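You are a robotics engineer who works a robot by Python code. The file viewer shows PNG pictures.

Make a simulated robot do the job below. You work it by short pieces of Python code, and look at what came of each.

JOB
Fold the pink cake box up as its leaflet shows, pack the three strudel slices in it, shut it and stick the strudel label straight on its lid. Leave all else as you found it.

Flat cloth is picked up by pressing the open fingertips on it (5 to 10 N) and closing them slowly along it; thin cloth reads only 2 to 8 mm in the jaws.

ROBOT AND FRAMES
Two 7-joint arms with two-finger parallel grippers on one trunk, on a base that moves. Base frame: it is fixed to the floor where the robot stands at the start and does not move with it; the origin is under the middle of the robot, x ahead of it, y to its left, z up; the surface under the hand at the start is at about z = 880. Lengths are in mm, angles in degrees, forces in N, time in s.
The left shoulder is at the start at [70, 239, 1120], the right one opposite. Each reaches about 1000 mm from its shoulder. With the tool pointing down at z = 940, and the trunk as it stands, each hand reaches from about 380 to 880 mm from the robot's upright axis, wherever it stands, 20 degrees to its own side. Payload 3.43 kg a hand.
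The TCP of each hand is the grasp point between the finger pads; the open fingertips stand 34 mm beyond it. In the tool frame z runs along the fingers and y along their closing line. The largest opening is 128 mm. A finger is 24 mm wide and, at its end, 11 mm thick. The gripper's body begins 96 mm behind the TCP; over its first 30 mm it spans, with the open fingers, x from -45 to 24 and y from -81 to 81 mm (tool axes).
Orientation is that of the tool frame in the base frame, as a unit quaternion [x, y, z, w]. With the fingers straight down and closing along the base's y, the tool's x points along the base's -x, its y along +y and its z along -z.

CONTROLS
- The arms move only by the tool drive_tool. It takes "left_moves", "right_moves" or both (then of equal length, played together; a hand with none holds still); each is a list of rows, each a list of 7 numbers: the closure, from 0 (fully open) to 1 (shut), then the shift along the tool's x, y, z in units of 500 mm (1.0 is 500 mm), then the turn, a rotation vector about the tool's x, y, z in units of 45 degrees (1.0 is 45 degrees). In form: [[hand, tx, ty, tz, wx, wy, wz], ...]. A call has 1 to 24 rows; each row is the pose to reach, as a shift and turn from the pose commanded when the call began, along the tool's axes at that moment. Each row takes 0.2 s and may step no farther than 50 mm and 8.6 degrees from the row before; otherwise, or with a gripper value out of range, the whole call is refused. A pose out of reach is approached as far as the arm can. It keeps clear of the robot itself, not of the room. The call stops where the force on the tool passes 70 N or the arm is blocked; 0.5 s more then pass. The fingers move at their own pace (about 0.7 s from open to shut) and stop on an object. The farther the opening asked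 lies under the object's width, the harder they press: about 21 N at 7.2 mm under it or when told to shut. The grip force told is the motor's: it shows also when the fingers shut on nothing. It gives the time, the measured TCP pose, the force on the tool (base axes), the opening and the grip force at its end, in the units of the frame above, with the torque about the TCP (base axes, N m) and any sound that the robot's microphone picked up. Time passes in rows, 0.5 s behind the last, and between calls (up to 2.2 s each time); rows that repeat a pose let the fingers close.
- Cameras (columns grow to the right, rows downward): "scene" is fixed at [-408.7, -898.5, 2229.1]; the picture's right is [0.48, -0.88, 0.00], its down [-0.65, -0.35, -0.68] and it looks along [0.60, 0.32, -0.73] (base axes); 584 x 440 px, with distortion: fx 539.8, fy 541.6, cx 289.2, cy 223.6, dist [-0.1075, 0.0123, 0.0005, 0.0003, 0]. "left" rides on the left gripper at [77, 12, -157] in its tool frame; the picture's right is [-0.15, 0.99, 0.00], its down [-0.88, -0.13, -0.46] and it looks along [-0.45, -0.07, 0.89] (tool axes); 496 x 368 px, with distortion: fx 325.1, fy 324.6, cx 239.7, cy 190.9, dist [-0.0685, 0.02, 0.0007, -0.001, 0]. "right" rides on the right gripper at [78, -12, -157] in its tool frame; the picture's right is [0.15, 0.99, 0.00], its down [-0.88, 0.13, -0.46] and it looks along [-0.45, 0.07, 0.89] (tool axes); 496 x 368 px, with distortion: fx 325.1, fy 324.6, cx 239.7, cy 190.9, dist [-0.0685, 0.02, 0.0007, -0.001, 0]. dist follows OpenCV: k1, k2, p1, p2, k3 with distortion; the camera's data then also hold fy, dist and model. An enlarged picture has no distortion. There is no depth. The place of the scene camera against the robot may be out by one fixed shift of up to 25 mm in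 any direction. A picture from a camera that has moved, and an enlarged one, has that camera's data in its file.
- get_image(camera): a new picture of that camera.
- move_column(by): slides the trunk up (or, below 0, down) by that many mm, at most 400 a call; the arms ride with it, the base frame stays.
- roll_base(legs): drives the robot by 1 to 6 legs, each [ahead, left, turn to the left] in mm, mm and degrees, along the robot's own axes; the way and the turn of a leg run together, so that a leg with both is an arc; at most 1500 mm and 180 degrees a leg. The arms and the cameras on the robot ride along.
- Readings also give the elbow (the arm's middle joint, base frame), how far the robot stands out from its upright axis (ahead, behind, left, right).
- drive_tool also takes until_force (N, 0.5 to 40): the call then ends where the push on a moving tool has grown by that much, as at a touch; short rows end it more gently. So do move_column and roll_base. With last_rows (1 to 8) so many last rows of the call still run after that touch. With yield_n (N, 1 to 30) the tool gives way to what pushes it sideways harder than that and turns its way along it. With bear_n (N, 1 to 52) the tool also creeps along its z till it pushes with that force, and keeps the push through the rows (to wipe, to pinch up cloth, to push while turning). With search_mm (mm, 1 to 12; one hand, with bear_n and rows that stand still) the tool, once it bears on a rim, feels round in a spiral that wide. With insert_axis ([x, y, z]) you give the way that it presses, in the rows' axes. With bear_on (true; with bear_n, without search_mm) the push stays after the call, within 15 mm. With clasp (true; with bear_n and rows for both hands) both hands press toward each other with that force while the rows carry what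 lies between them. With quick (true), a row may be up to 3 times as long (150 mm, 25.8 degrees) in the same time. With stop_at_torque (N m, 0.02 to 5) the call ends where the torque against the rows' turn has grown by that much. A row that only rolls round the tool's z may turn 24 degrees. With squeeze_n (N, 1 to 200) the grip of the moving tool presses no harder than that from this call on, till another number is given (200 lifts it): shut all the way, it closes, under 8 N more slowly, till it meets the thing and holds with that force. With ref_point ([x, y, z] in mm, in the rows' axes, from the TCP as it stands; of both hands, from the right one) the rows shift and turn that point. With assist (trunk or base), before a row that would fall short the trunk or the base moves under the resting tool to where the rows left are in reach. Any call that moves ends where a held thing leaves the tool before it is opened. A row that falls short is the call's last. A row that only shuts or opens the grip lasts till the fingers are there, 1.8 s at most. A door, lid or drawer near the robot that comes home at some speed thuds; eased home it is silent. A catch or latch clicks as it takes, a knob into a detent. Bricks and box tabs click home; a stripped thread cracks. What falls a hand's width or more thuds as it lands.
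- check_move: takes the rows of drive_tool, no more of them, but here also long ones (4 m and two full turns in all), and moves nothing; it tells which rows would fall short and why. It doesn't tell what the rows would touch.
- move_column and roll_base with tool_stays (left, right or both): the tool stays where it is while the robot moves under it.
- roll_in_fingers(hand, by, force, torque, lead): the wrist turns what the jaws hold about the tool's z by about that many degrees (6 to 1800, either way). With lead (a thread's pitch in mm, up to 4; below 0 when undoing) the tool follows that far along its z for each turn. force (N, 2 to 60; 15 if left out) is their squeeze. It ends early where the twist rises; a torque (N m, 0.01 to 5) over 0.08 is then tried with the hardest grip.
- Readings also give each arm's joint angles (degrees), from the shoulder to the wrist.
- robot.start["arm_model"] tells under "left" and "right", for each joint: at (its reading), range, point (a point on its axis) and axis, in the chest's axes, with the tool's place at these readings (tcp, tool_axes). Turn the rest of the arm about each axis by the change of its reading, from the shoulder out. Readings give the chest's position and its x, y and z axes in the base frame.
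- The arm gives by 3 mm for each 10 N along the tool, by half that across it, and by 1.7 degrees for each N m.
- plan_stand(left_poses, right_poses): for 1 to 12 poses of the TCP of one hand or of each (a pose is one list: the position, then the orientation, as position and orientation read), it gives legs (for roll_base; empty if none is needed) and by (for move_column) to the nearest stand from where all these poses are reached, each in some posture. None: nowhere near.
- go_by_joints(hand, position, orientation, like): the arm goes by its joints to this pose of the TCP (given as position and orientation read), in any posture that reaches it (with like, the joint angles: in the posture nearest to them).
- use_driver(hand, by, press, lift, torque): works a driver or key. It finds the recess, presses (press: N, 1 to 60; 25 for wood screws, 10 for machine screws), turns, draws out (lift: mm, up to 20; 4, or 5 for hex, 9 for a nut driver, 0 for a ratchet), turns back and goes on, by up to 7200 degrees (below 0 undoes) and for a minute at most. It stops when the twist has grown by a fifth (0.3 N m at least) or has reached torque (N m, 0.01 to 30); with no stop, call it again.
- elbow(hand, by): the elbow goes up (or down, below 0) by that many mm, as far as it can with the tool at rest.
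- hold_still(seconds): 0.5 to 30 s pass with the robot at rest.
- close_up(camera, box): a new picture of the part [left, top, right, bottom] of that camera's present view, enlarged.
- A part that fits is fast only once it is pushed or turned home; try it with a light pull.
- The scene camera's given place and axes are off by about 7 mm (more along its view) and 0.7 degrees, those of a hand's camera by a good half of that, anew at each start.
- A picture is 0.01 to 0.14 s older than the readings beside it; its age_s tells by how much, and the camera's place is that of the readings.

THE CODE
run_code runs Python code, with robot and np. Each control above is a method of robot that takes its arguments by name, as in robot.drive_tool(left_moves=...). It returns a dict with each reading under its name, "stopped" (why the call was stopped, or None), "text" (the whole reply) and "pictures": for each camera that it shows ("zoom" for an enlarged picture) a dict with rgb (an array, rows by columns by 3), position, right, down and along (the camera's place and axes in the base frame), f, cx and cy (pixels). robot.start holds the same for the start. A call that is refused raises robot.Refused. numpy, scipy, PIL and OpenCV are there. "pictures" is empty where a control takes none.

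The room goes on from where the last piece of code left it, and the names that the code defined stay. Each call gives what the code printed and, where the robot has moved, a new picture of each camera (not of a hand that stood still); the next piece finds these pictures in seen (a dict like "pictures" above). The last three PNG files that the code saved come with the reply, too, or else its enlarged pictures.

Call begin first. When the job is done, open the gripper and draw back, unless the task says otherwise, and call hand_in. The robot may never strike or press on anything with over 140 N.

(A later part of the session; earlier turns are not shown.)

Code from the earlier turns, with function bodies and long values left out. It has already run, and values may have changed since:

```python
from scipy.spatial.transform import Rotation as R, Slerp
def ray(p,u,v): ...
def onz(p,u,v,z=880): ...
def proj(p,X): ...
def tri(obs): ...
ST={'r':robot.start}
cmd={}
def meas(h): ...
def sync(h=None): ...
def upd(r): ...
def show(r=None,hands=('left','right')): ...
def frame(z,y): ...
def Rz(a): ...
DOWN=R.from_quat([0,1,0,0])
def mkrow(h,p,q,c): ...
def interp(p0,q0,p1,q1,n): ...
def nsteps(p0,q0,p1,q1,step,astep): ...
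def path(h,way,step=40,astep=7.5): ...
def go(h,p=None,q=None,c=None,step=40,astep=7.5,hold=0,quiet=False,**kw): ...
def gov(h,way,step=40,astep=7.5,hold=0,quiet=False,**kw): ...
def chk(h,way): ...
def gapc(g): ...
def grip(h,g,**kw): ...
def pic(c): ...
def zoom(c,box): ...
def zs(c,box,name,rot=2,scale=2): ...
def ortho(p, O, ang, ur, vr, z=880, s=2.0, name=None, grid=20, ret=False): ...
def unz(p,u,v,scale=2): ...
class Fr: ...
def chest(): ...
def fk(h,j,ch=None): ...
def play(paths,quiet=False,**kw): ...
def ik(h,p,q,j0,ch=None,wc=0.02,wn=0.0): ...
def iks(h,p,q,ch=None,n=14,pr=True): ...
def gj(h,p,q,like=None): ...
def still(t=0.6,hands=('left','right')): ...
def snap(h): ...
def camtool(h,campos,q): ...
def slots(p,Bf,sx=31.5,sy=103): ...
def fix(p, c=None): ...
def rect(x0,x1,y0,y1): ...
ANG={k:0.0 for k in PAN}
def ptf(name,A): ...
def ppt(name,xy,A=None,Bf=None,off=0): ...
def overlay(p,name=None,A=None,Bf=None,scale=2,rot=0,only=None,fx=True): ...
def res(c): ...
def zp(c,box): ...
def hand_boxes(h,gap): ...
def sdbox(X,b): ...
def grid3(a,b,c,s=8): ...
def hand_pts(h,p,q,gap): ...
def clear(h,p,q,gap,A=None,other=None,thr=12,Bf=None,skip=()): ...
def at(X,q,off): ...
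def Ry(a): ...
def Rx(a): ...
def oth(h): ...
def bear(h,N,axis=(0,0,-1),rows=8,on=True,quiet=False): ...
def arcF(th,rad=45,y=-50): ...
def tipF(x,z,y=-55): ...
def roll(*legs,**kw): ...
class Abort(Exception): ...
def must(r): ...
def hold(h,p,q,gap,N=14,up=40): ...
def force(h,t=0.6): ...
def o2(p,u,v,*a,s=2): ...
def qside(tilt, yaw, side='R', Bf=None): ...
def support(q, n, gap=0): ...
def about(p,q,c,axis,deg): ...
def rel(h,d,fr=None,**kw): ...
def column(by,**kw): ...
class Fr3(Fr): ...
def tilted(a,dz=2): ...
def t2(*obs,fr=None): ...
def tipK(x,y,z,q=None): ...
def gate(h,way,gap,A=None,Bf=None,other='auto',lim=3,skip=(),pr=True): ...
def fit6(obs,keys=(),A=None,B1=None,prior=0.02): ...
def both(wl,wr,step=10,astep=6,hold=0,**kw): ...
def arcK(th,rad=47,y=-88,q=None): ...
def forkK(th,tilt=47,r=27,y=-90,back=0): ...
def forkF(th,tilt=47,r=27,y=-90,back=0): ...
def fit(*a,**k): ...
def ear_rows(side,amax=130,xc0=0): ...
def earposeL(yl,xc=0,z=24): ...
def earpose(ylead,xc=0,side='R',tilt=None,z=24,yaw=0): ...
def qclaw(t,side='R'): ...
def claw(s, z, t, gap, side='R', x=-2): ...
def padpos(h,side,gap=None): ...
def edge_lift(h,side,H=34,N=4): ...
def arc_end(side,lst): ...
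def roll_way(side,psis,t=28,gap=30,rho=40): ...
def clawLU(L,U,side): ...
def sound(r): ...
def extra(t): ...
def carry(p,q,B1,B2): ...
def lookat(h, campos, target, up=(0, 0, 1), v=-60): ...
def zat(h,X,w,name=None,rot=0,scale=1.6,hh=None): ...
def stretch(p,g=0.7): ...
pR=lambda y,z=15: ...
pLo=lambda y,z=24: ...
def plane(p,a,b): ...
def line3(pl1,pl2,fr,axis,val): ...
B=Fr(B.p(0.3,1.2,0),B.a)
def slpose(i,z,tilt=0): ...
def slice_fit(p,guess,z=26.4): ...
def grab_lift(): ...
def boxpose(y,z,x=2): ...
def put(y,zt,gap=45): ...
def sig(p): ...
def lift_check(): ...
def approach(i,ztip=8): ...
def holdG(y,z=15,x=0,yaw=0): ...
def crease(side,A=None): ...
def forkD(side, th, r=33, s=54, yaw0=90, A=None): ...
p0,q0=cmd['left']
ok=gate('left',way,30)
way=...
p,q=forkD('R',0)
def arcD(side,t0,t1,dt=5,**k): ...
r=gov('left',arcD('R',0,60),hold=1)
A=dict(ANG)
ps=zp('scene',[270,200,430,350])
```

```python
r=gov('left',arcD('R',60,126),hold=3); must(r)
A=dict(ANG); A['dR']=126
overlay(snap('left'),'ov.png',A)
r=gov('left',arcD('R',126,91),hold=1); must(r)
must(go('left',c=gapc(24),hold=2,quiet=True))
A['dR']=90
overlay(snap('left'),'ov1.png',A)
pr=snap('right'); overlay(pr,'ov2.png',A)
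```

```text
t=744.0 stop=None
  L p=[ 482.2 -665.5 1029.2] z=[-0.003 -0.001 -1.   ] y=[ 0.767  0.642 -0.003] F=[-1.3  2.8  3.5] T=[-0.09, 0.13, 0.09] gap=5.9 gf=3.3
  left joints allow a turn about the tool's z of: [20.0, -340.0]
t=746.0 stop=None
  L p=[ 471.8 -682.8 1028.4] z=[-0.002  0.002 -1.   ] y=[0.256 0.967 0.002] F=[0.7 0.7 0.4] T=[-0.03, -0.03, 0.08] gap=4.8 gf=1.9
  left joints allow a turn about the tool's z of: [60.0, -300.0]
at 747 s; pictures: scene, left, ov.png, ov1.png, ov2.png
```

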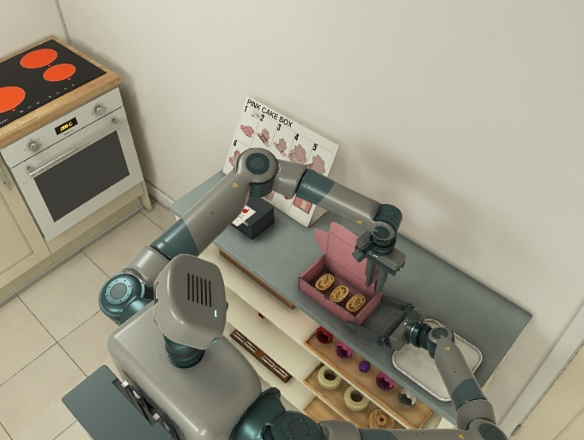

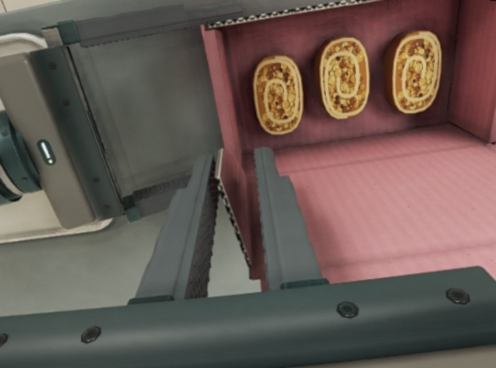

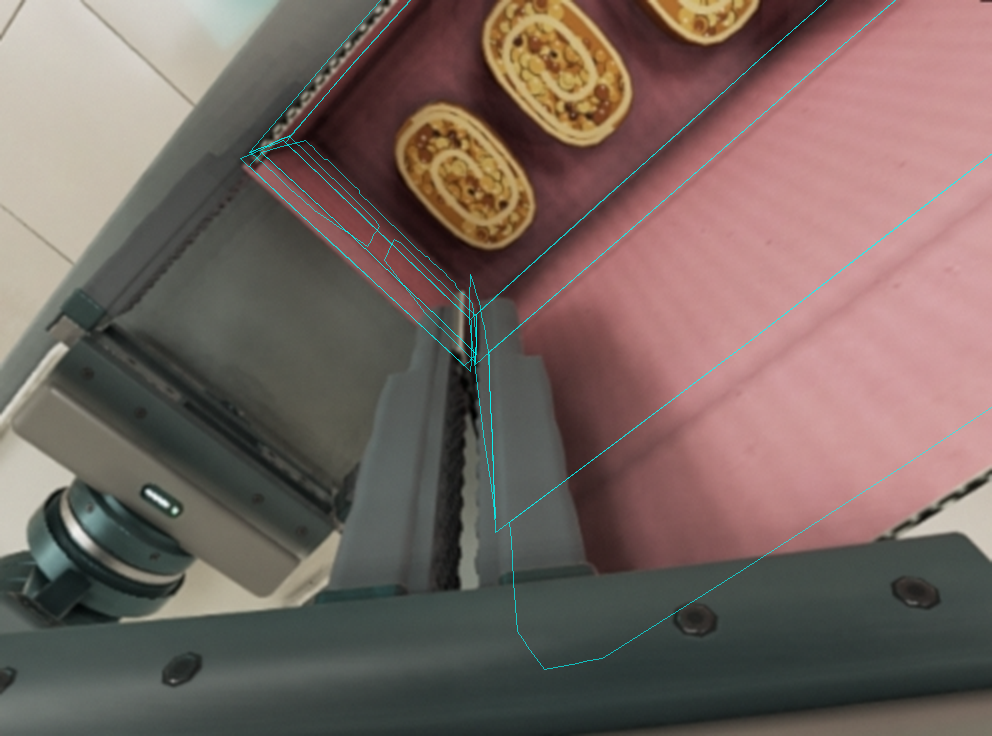

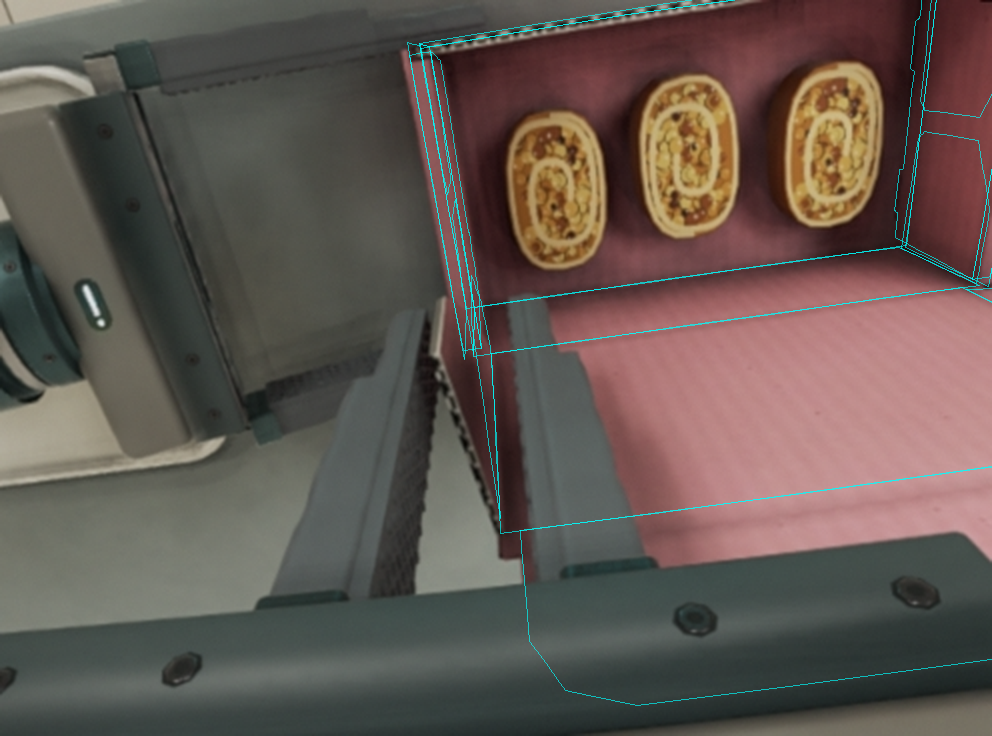

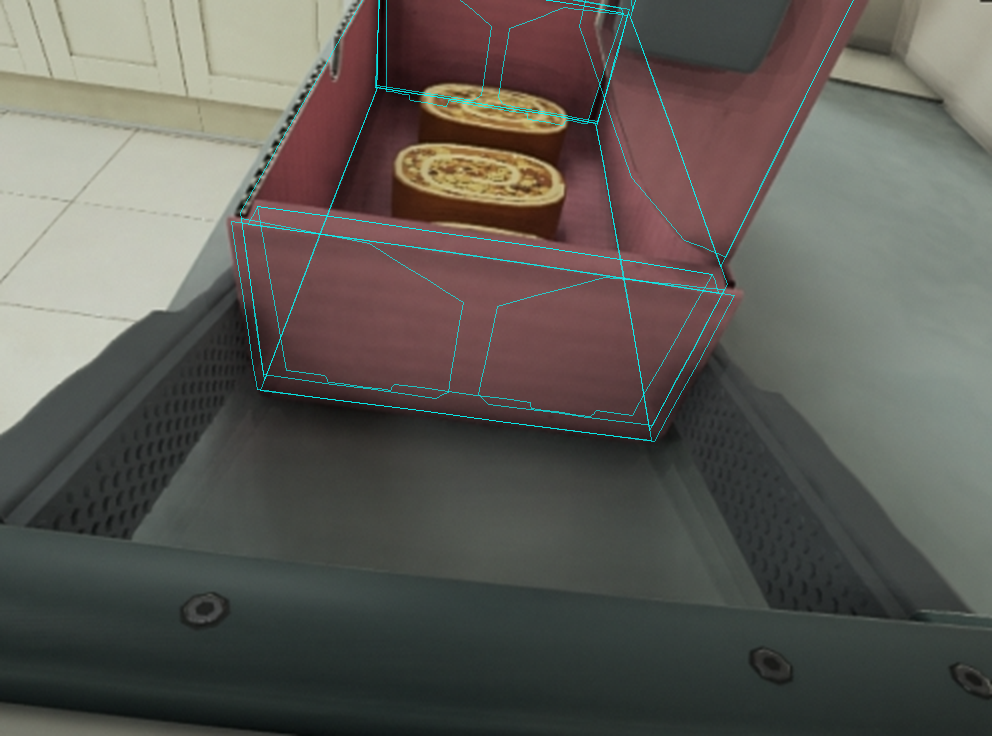

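```python
def pushD(side,x,y,gap=36,z=113,yaw=0):
    # back edge of the outer pad at (x,y)
    sg=1 if side=='L' else -1; q=Rz(B.a+yaw)*DOWN
    return at(B.p(x-12,y-sg*gap/2,z),q,(0,0,34)),q,gapc(gap)
way=[pushD('R',22,-112),pushD('R',22,-99),pushD('R',24,-88),pushD('R',30,-78),pushD('R',40,-72)]
for w,th in zip(way,(75,90,105,122,142)):
    A=dict(ANG);A['dR']=th; print(clear('left',w[0],w[1],36,A,oth('left')))
r=gov('left',way,step=4,hold=3); must(r)
A['dR']=140
pl=snap('left'); overlay(pl,'ov.png',A)
ps=zp('scene',[270,200,430,350]); overlay(ps,'ov2.png',A)
```

```text
['dR/fin- 1', 'dR/tip- 1']
['dR/fin- 1', 'dR/tip- 1']
['dR/fin- -0', 'dR/tip- -0']
['dR/fin- -1', 'dR/tip- 0']
['dR/fin- -1', 'dR/tip- 1']
t=751.2 stop=None
  L p=[ 482.7 -641.9 1027.8] z=[-0.    -0.004 -1.   ] y=[ 0.242  0.97  -0.004] F=[-2.6  0.1  2.2] T=[-0.04, 0.1, -0.04] gap=36.0 gf=0.0
  left joints allow a turn about the tool's z of: [60.0, -300.0]
at 751 s; pictures: scene, left, ov.png, ov2.png
```

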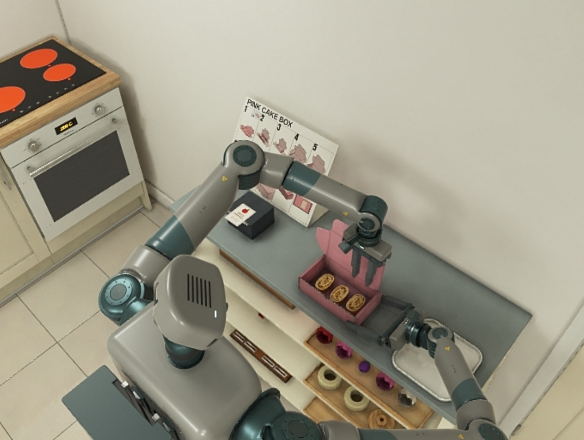

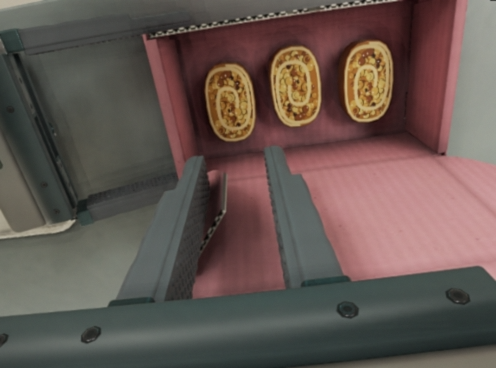

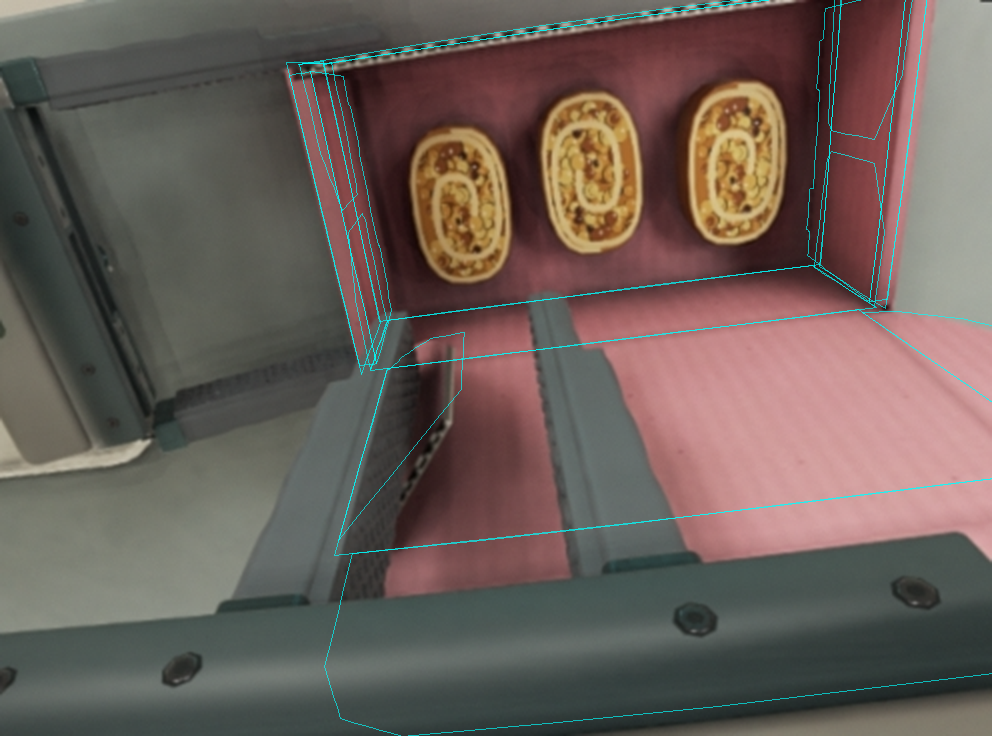

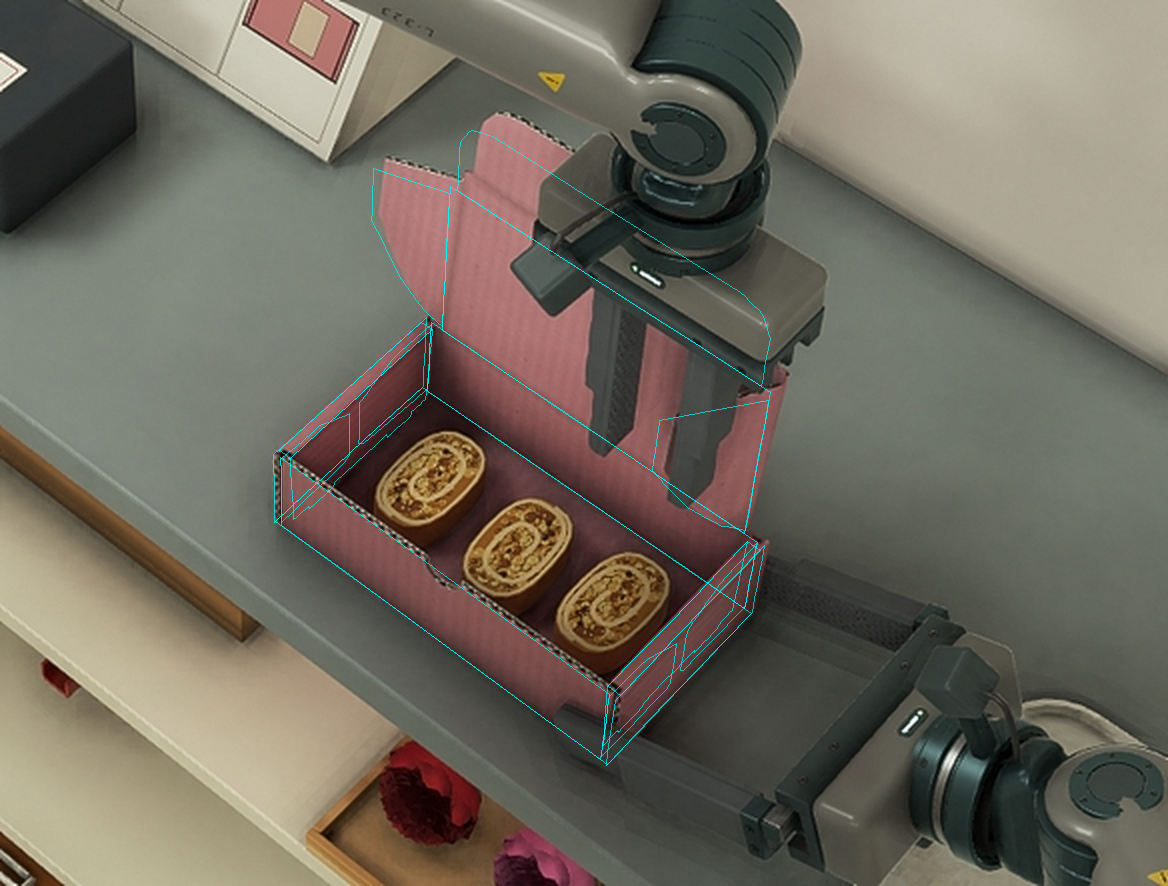

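```python
r=gov('left',[pushD('R',46,-70)],step=3,hold=4); must(r)
pl=snap('left'); overlay(pl,'ov.png',A)
r=gov('left',[pushD('R',34,-76),pushD('R',24,-88),pushD('R',22,-100),pushD('R',22,-116)],step=5,hold=1); must(r)
A['dR']=90
pl=snap('left'); overlay(pl,'ov1.png',A)
ps=zp('scene',[270,200,430,350]); overlay(ps,'ov2.png',A)
```

```text
t=752.7 stop=None
  L p=[ 489.1 -641.1 1027.7] z=[-0.002 -0.002 -1.   ] y=[ 0.242  0.97  -0.002] F=[-3.1  0.4  0.6] T=[-0.02, 0.1, -0.07] gap=36.0 gf=0.5
  left joints allow a turn about the tool's z of: [60.0, -300.0]
t=756.0 stop=None
  L p=[ 454.5 -680.2 1028.4] z=[ 0.002 -0.002 -1.   ] y=[ 0.24   0.971 -0.002] F=[ 0.4 -0.1  0.4] T=[-0.02, -0.02, -0.01] gap=35.7 gf=0.0
  left joints allow a turn about the tool's z of: [60.0, -300.0]
at 756 s; pictures: scene, left, ov.png, ov1.png, ov2.png
```

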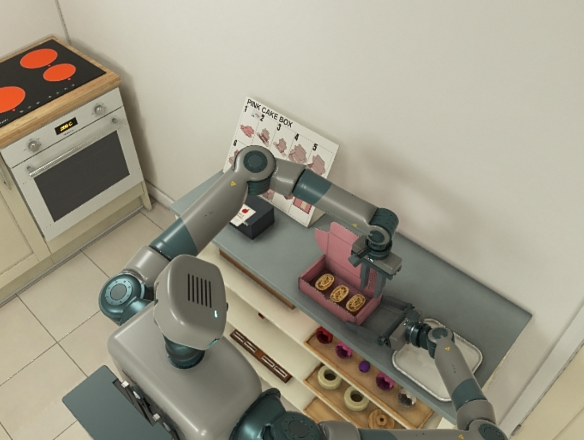

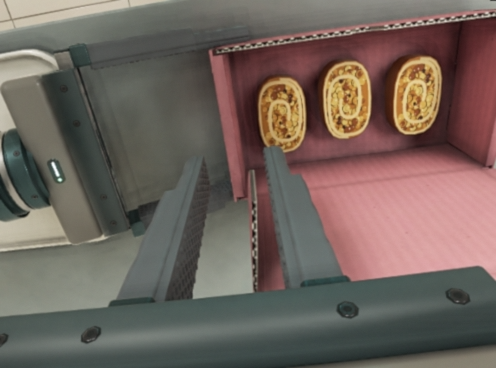

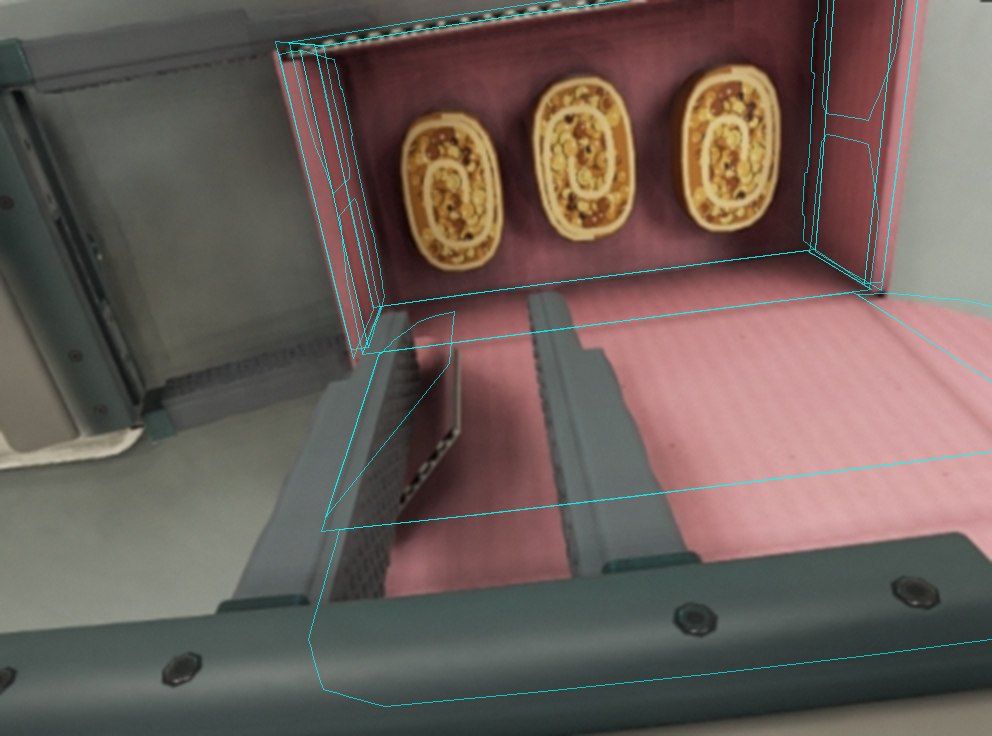

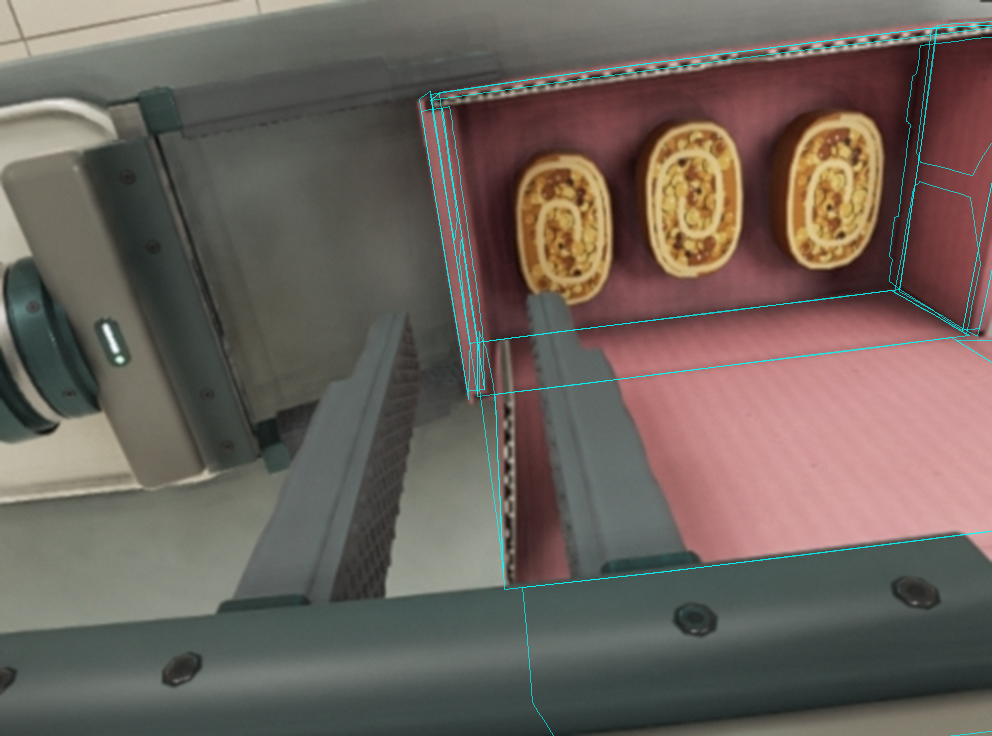

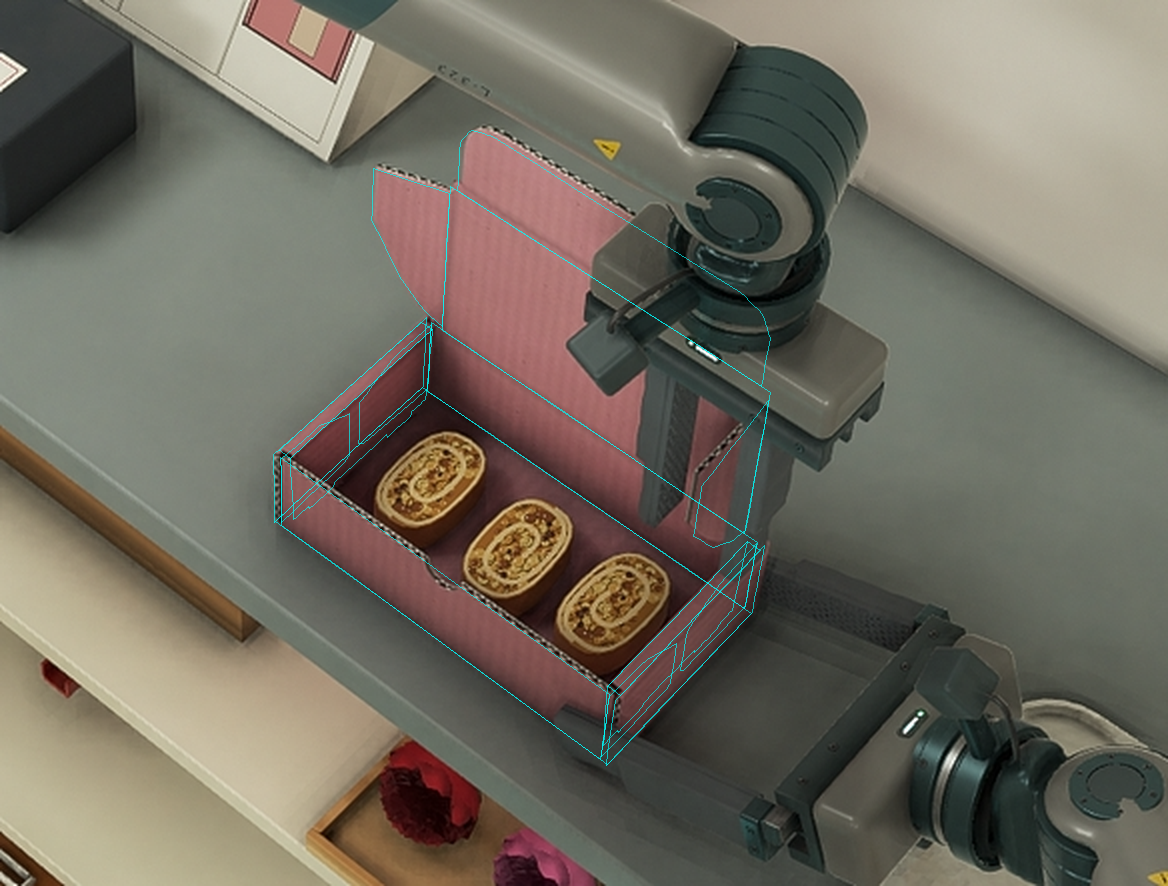

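```python
ANG.update(dR=95,lid=-1)
p0,q0=cmd['left']
p,q=forkD('L',0)
way=[(p0+[0,0,130],q0),(B.p(45,40,300),Rz(B.a+60)*DOWN),(p+[0,0,140],q),(p+[0,0,70],q)]
ok=gate('left',way,36); print(ok)
if ok:
    must(go('left',*way[0],step=20,quiet=True))
    must(gov('left',[(w[0],w[1],gapc(30)) for w in way[1:]],step=30,astep=7))
    pl=snap('left'); overlay(pl,'ov.png')
    ps=zp('scene',[270,200,430,350]); overlay(ps,'ov2.png')
    chk('left',[forkD('L',t) for t in (0,30,60,90,110)])
```

```text
0 []
  1 []
  2 []
  3 []
every row is in reach
True
t=762.6 stop=None
  L p=[ 559.6 -469.6 1096.4] z=[-0.016  0.001 -1.   ] y=[-0.97   0.244  0.015] F=[-0.1 -0.2  1.2] T=[0.01, 0.0, 0.0] gap=29.8 gf=0.0
  left joints allow a turn about the tool's z of: [130.0, -220.0]
every row is in reach
at 763 s; pictures: scene, left, ov.png, ov2.png
```

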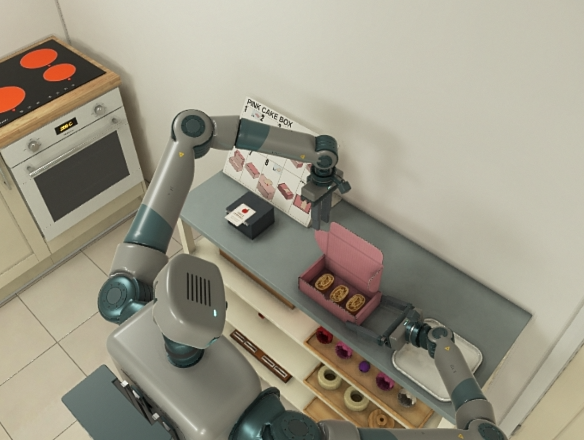

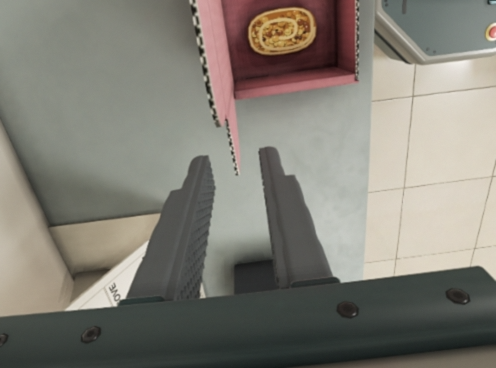

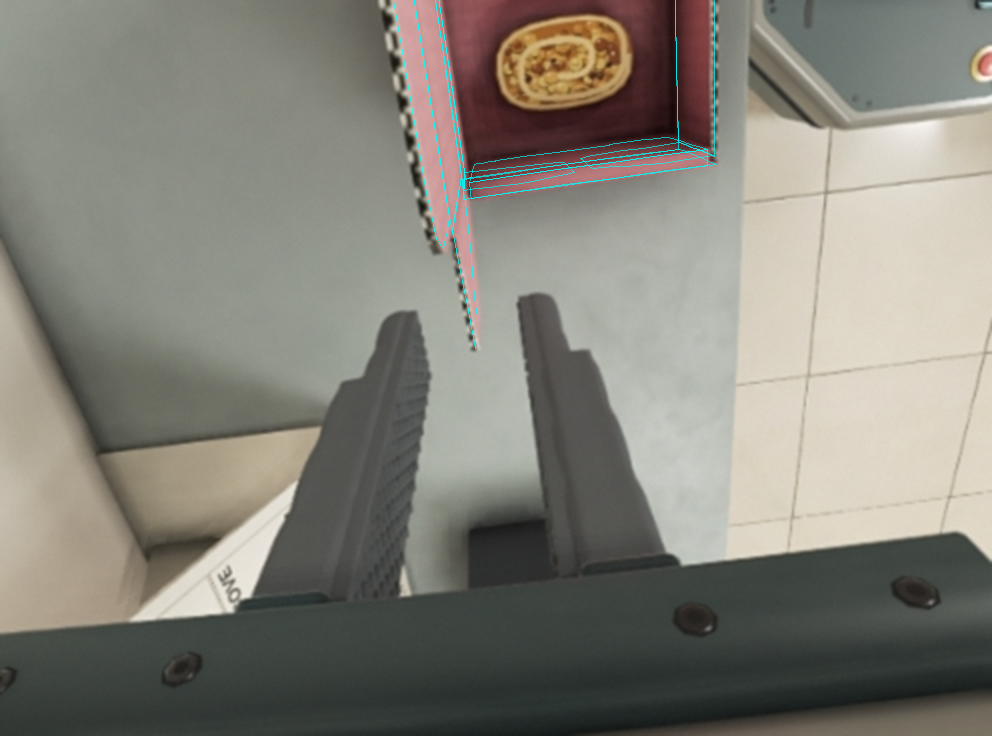

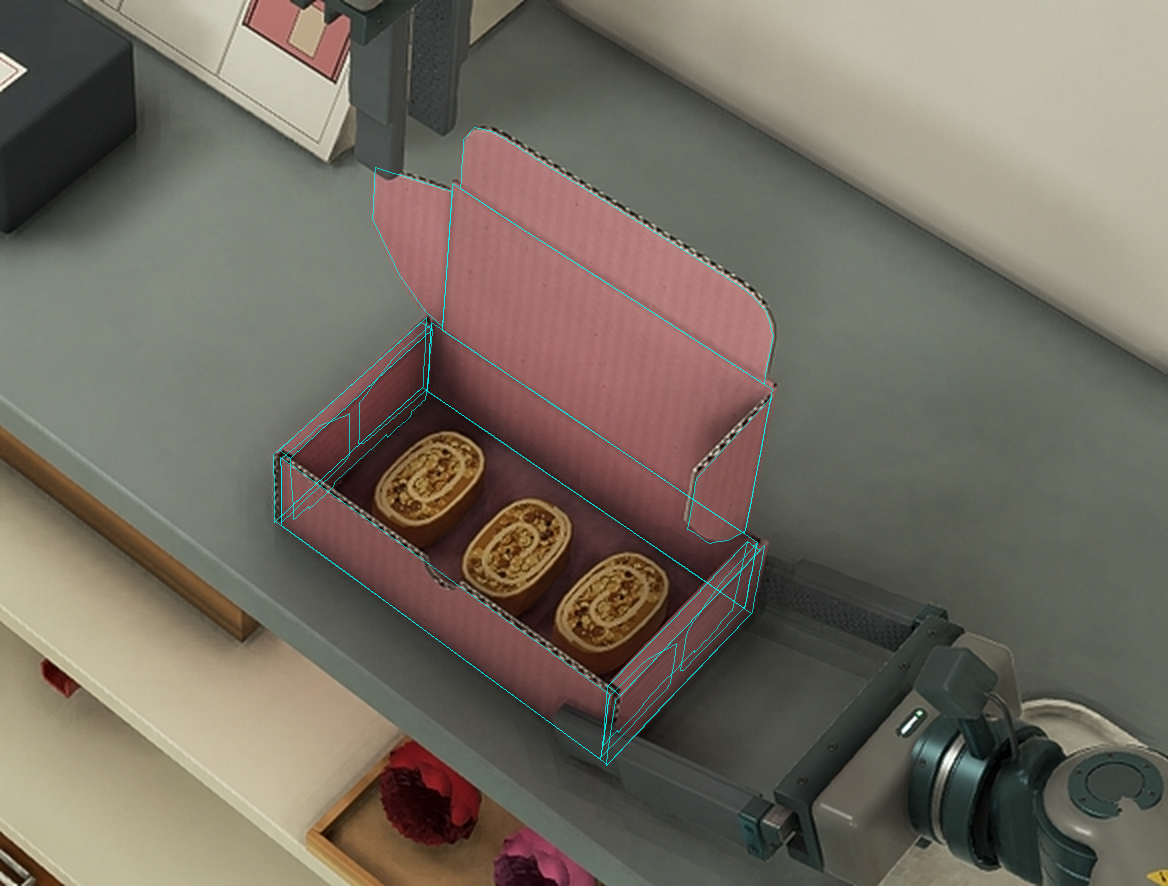

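```python
p,q=forkD('L',0)
r=go('left',p,q,step=10,until_force=3,quiet=True); must(r)
must(go('left',c=gapc(4.5),hold=2,quiet=True))
r=gov('left',arcD('L',0,90),hold=1); must(r)
show(hands=('right',))
A=dict(ANG); A['dL']=90
ps=zp('scene',[270,200,430,350]); overlay(ps,'ov2.png',A)
overlay(snap('left'),'ov.png',A)
```

```text
t=771.2 stop=None
  L p=[ 520.5 -493.9 1029.1] z=[-0.015  0.01  -1.   ] y=[-0.236 -0.972 -0.006] F=[1.1 2.6 0.9] T=[0.01, -0.03, 0.03] gap=4.3 gf=1.2
  left joints allow a turn about the tool's z of: [230.0, -120.0]
t=771.2 stop=None
  R p=[ 444.4 -693.1  907.2] z=[ 0.227  0.913 -0.338] y=[ 0.971 -0.241  0.001] F=[-1.9 -3.2  1.1] T=[0.12, -0.04, 0.05] gap=120.5 gf=9.8
at 771 s; pictures: scene, left, ov2.png, ov.png
```

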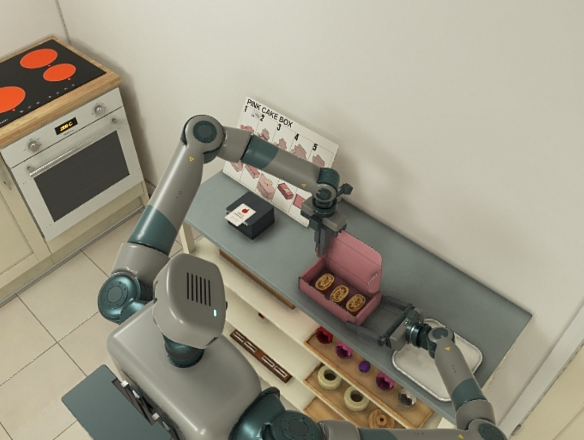

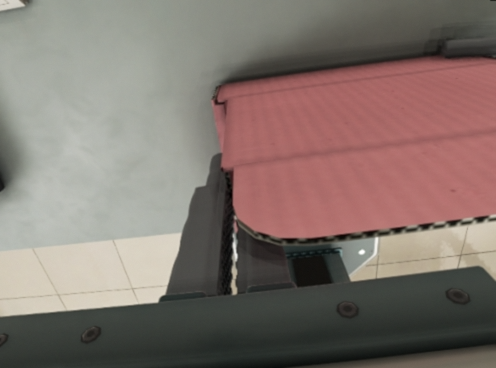

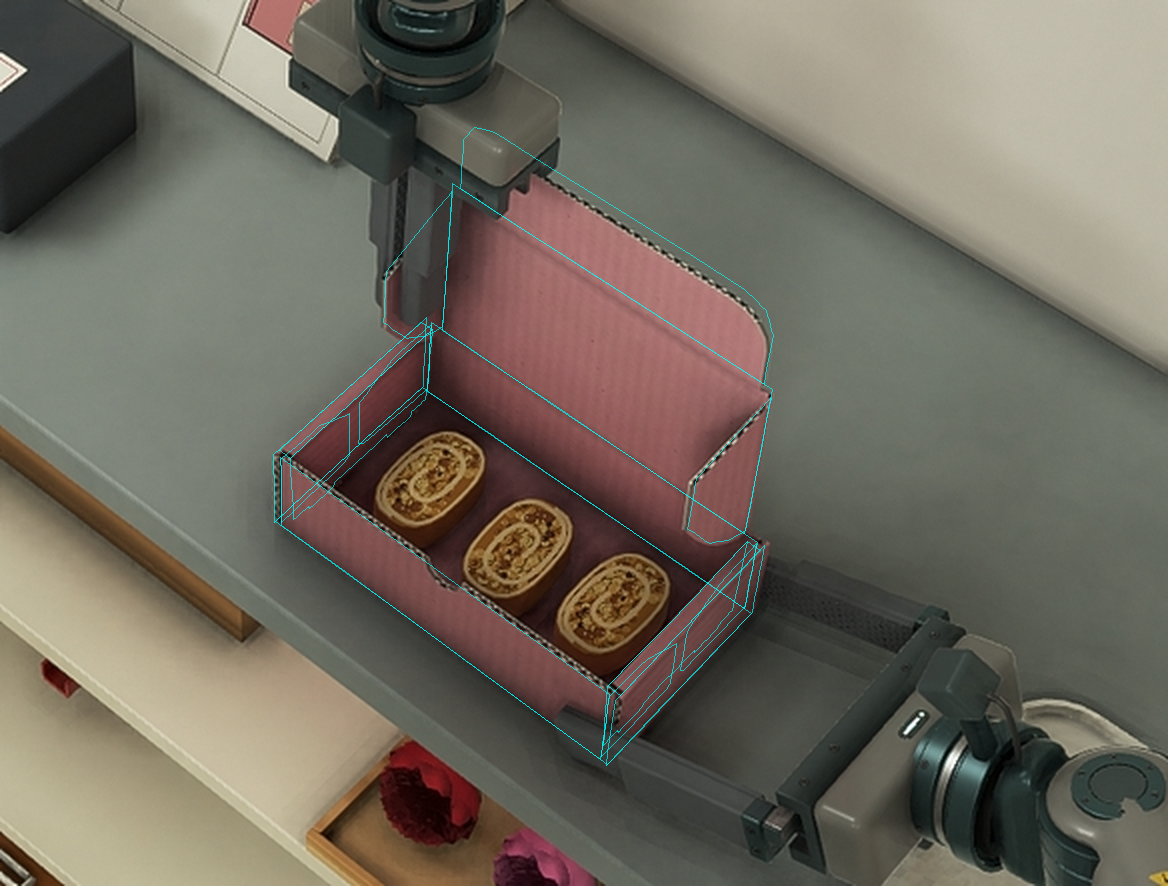

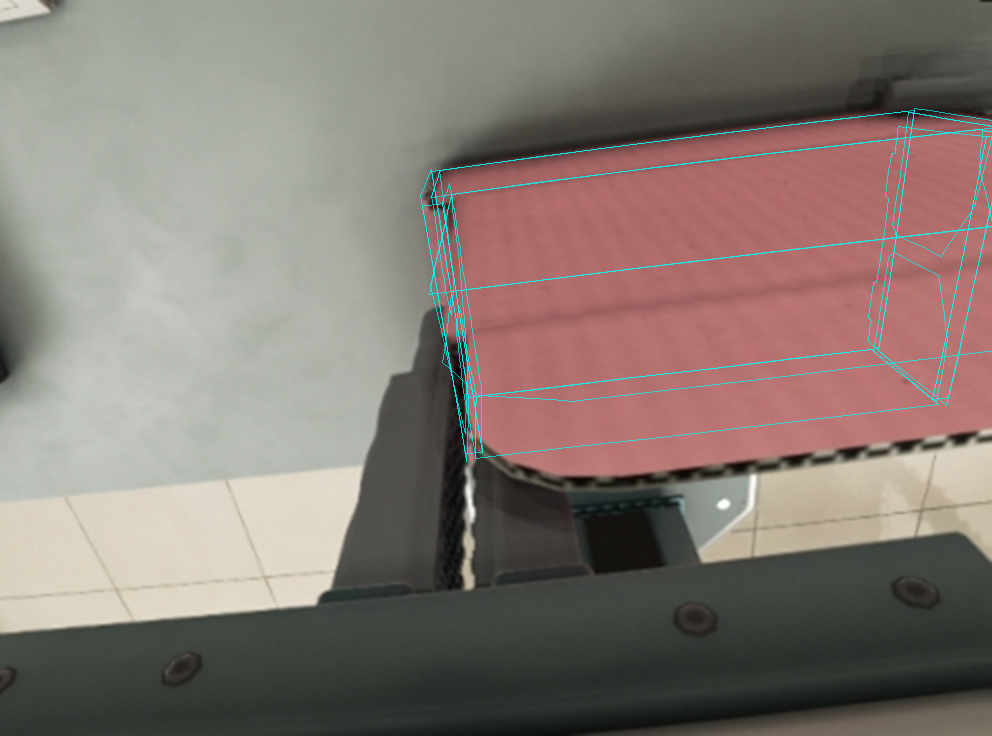

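```python
def pl_(x,y,gap=36): return pushD('L',x,y,gap=gap,yaw=180)
way=[pl_(36,104,14),pl_(28,104,26),pl_(22,101),pl_(24,88),pl_(30,78),pl_(40,72),pl_(46,70)]
r=gov('left',way,step=4,hold=4); must(r)
A=dict(ANG);A['dL']=140
ps=zp('scene',[270,200,430,350]); overlay(ps,'ov.png',A)
r=gov('left',[pl_(34,76),pl_(24,88),pl_(22,100),pl_(22,116)],step=5,hold=1); must(r)
A['dL']=92
pl=snap('left'); overlay(pl,'ov1.png',A)
ps=zp('scene',[270,200,430,350]); overlay(ps,'ov2.png',A)
```

```text
t=776.0 stop=None
  L p=[ 514.  -539.5 1027.4] z=[-0.003  0.01  -1.   ] y=[-0.238 -0.971 -0.009] F=[-1.6  3.4  2.5] T=[0.17, 0.05, 0.12] gap=36.5 gf=1.2
  left joints allow a turn about the tool's z of: [230.0, -120.0]
t=779.3 stop=None
  L p=[ 502.9 -490.5 1026.8] z=[-0.001  0.004 -1.   ] y=[-0.244 -0.97  -0.004] F=[-0.2  0.  -1.1] T=[-0.02, -0.01, 0.01] gap=35.8 gf=0.1
  left joints allow a turn about the tool's z of: [230.0, -120.0]
at 779 s; pictures: scene, left, ov.png, ov1.png, ov2.png
```

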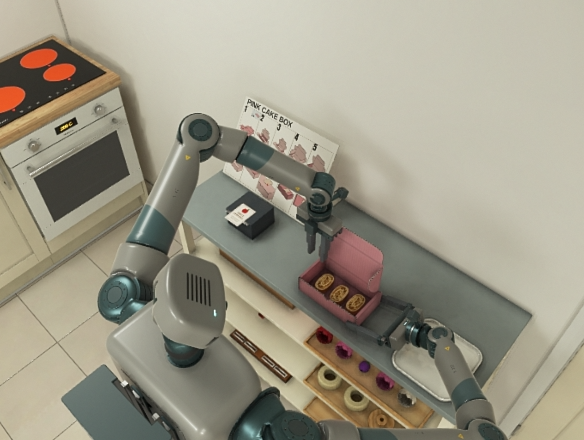

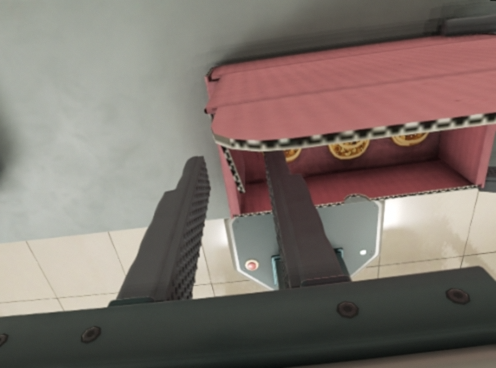

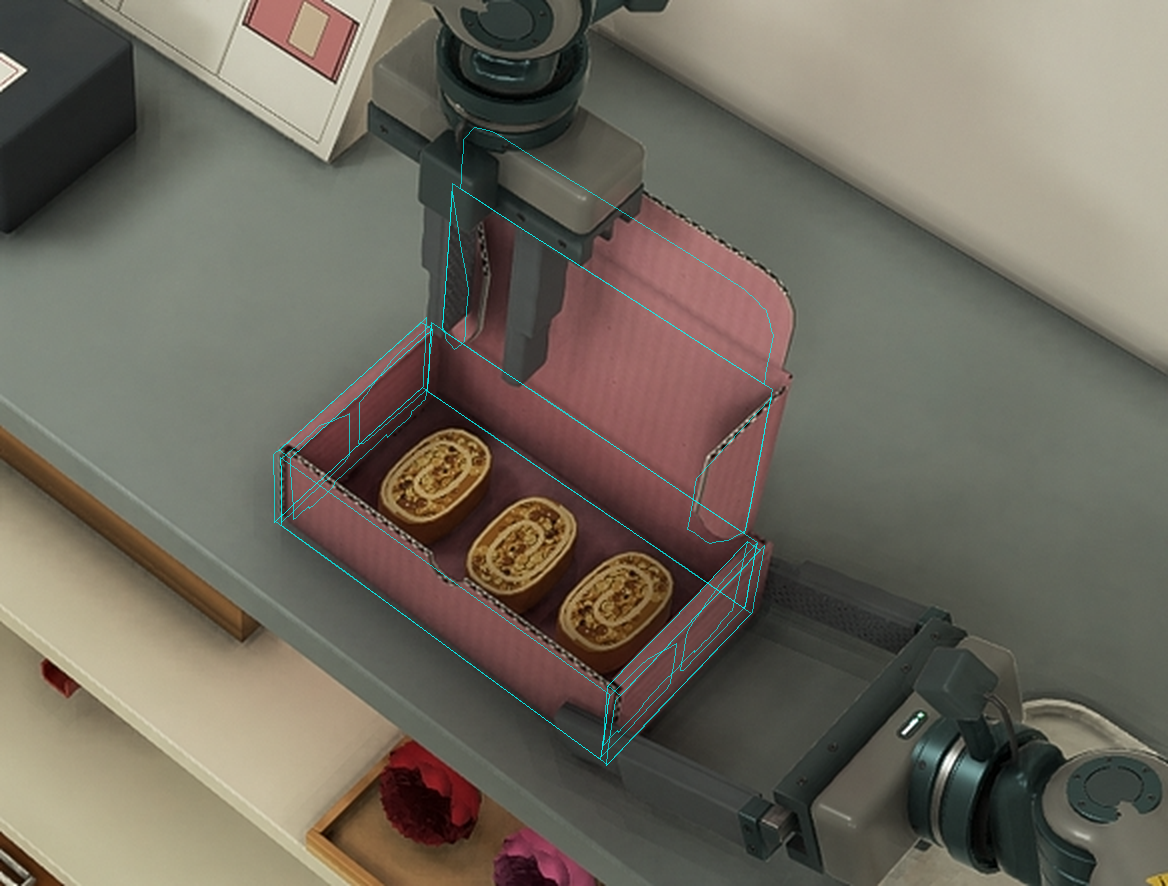

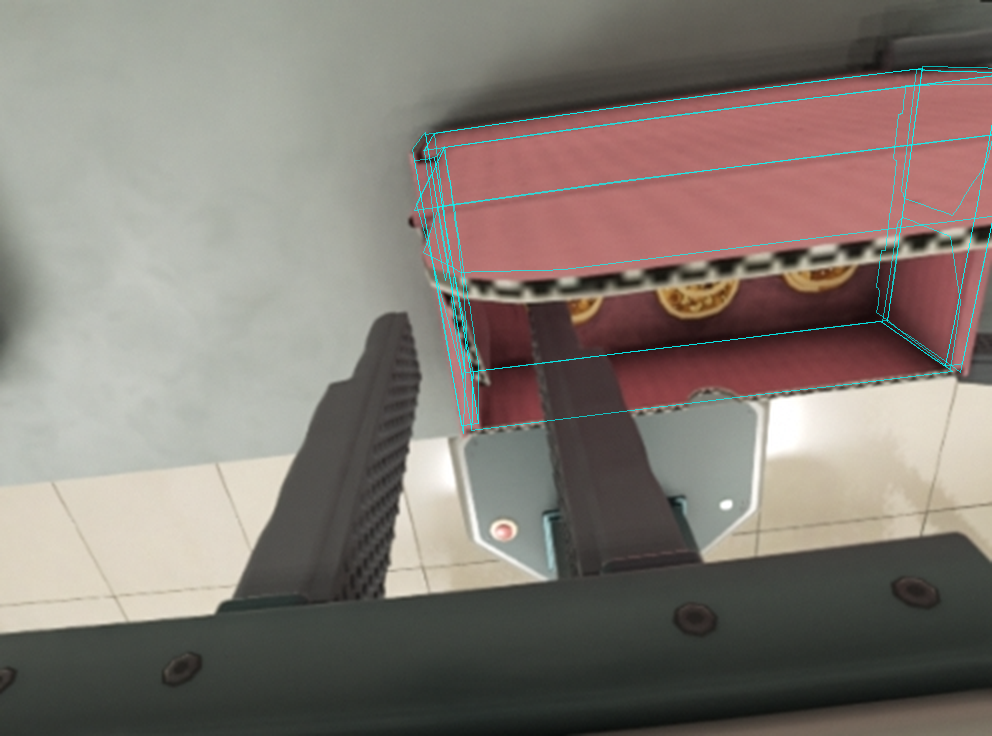

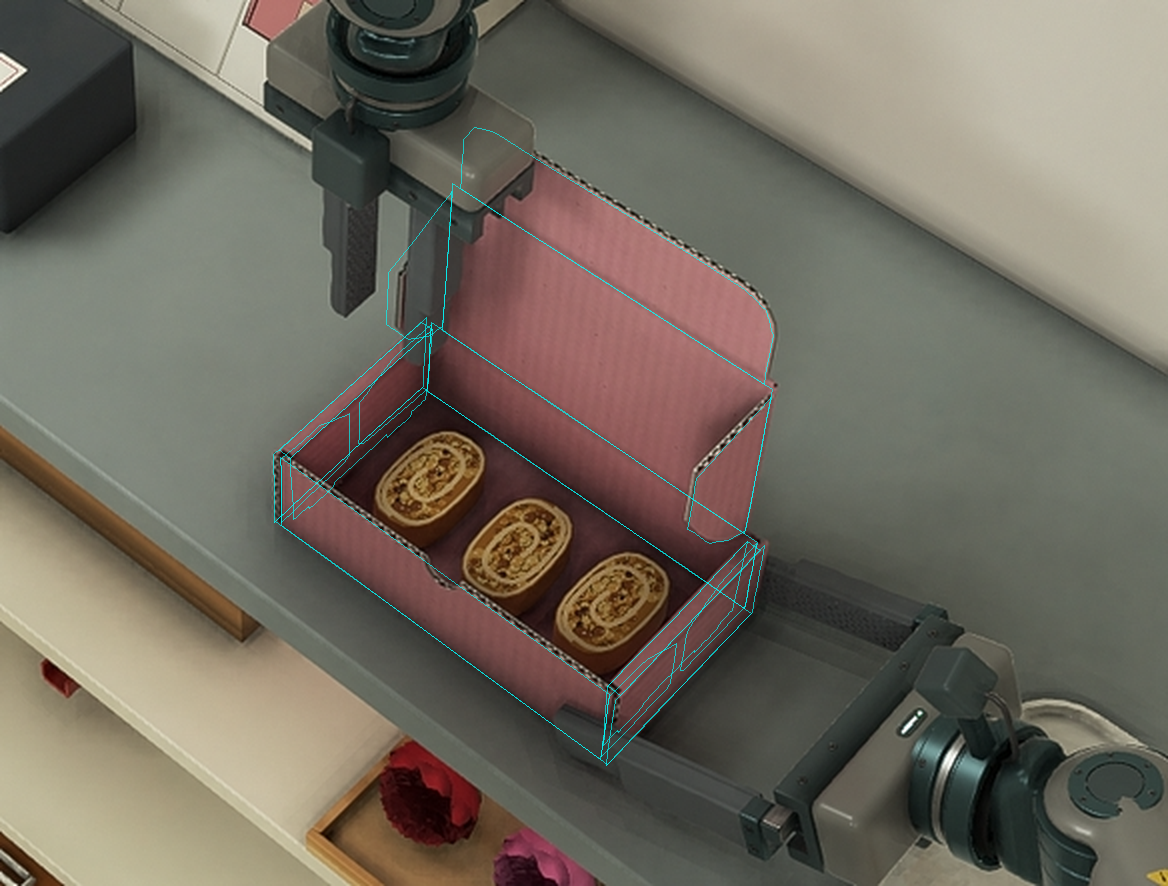

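```python
must(gov('left',[pl_(22,131)],step=4,hold=2,quiet=True))
must(gov('left',[pl_(22,116)],step=6,quiet=True))
p0,q0=cmd['left']
must(go('left',p0+[0,0,145],step=20,quiet=True))
ANG.update(dL=94)
def forkT(th,r=12,y=0,A=None):
    a,b=ppt('lid',[(118,y),(232,y)],A); u=(b-a)/np.linalg.norm(b-a)
    q0=R.from_rotvec(np.cross([0,0,1],u))*Rz(B.a+90)*DOWN
    p0=at(b+u*r,q0,(0,0,34))
    return about(p0,q0,b,B.v([0,-1,0]),th)
p,q=forkT(0)
way=[(p+[0,0,70],q)]
ok=gate('left',way,36); print(ok)
must(gov('left',[(w[0],w[1],gapc(28)) for w in way],step=30,astep=7))
for th in (0,30,60,80,97):
    A=dict(ANG);A['tuck']=th; w=forkT(th); print(th,B.inv(w[0]),clear('left',*w,4,A,oth('left')))
chk('left',[forkT(t) for t in (0,20,40,60,80,97)])
pl=snap('left'); overlay(pl,'ov.png')
ps=zp('scene',[270,200,430,350]); overlay(ps,'ov2.png')
```

```text
0 []
every row is in reach
True
t=787.5 stop=None
  L p=[ 529.7 -598.1 1169.5] z=[-0.016  0.008 -1.   ] y=[-0.97   0.243  0.018] F=[ 0.3 -1.  -0.5] T=[0.02, -0.01, -0.01] gap=28.2 gf=0.1
  left joints allow a turn about the tool's z of: [140.0, -220.0]
0 [ 62.3   0.  219.5] ['tuck/fin- 2', 'tuck/tip- 2']
30 [ 39.2   0.  213.7] ['tuck/fin- 2', 'tuck/tip- 2']
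60 [ 22.1  -0.  197.2] ['tuck/fin- 2', 'tuck/tip- 2']
80 [ 16.3   0.  182.3] ['tuck/fin- 2', 'tuck/tip- 2']
97 [ 15.7  -0.  168.7] ['lid/tip+ 10', 'tuck/fin- 2', 'tuck/tip- 2']
left hand would fall short: row 6 (row 6: joint 3, 5 at its end (1 is at the shoulder); short by 8.0 mm and 9.0 degrees; another posture of the arm reaches the last pose; with assist the robot looks for a place from which the rows are in reach)
at 788 s; pictures: scene, left, ov.png, ov2.png
```

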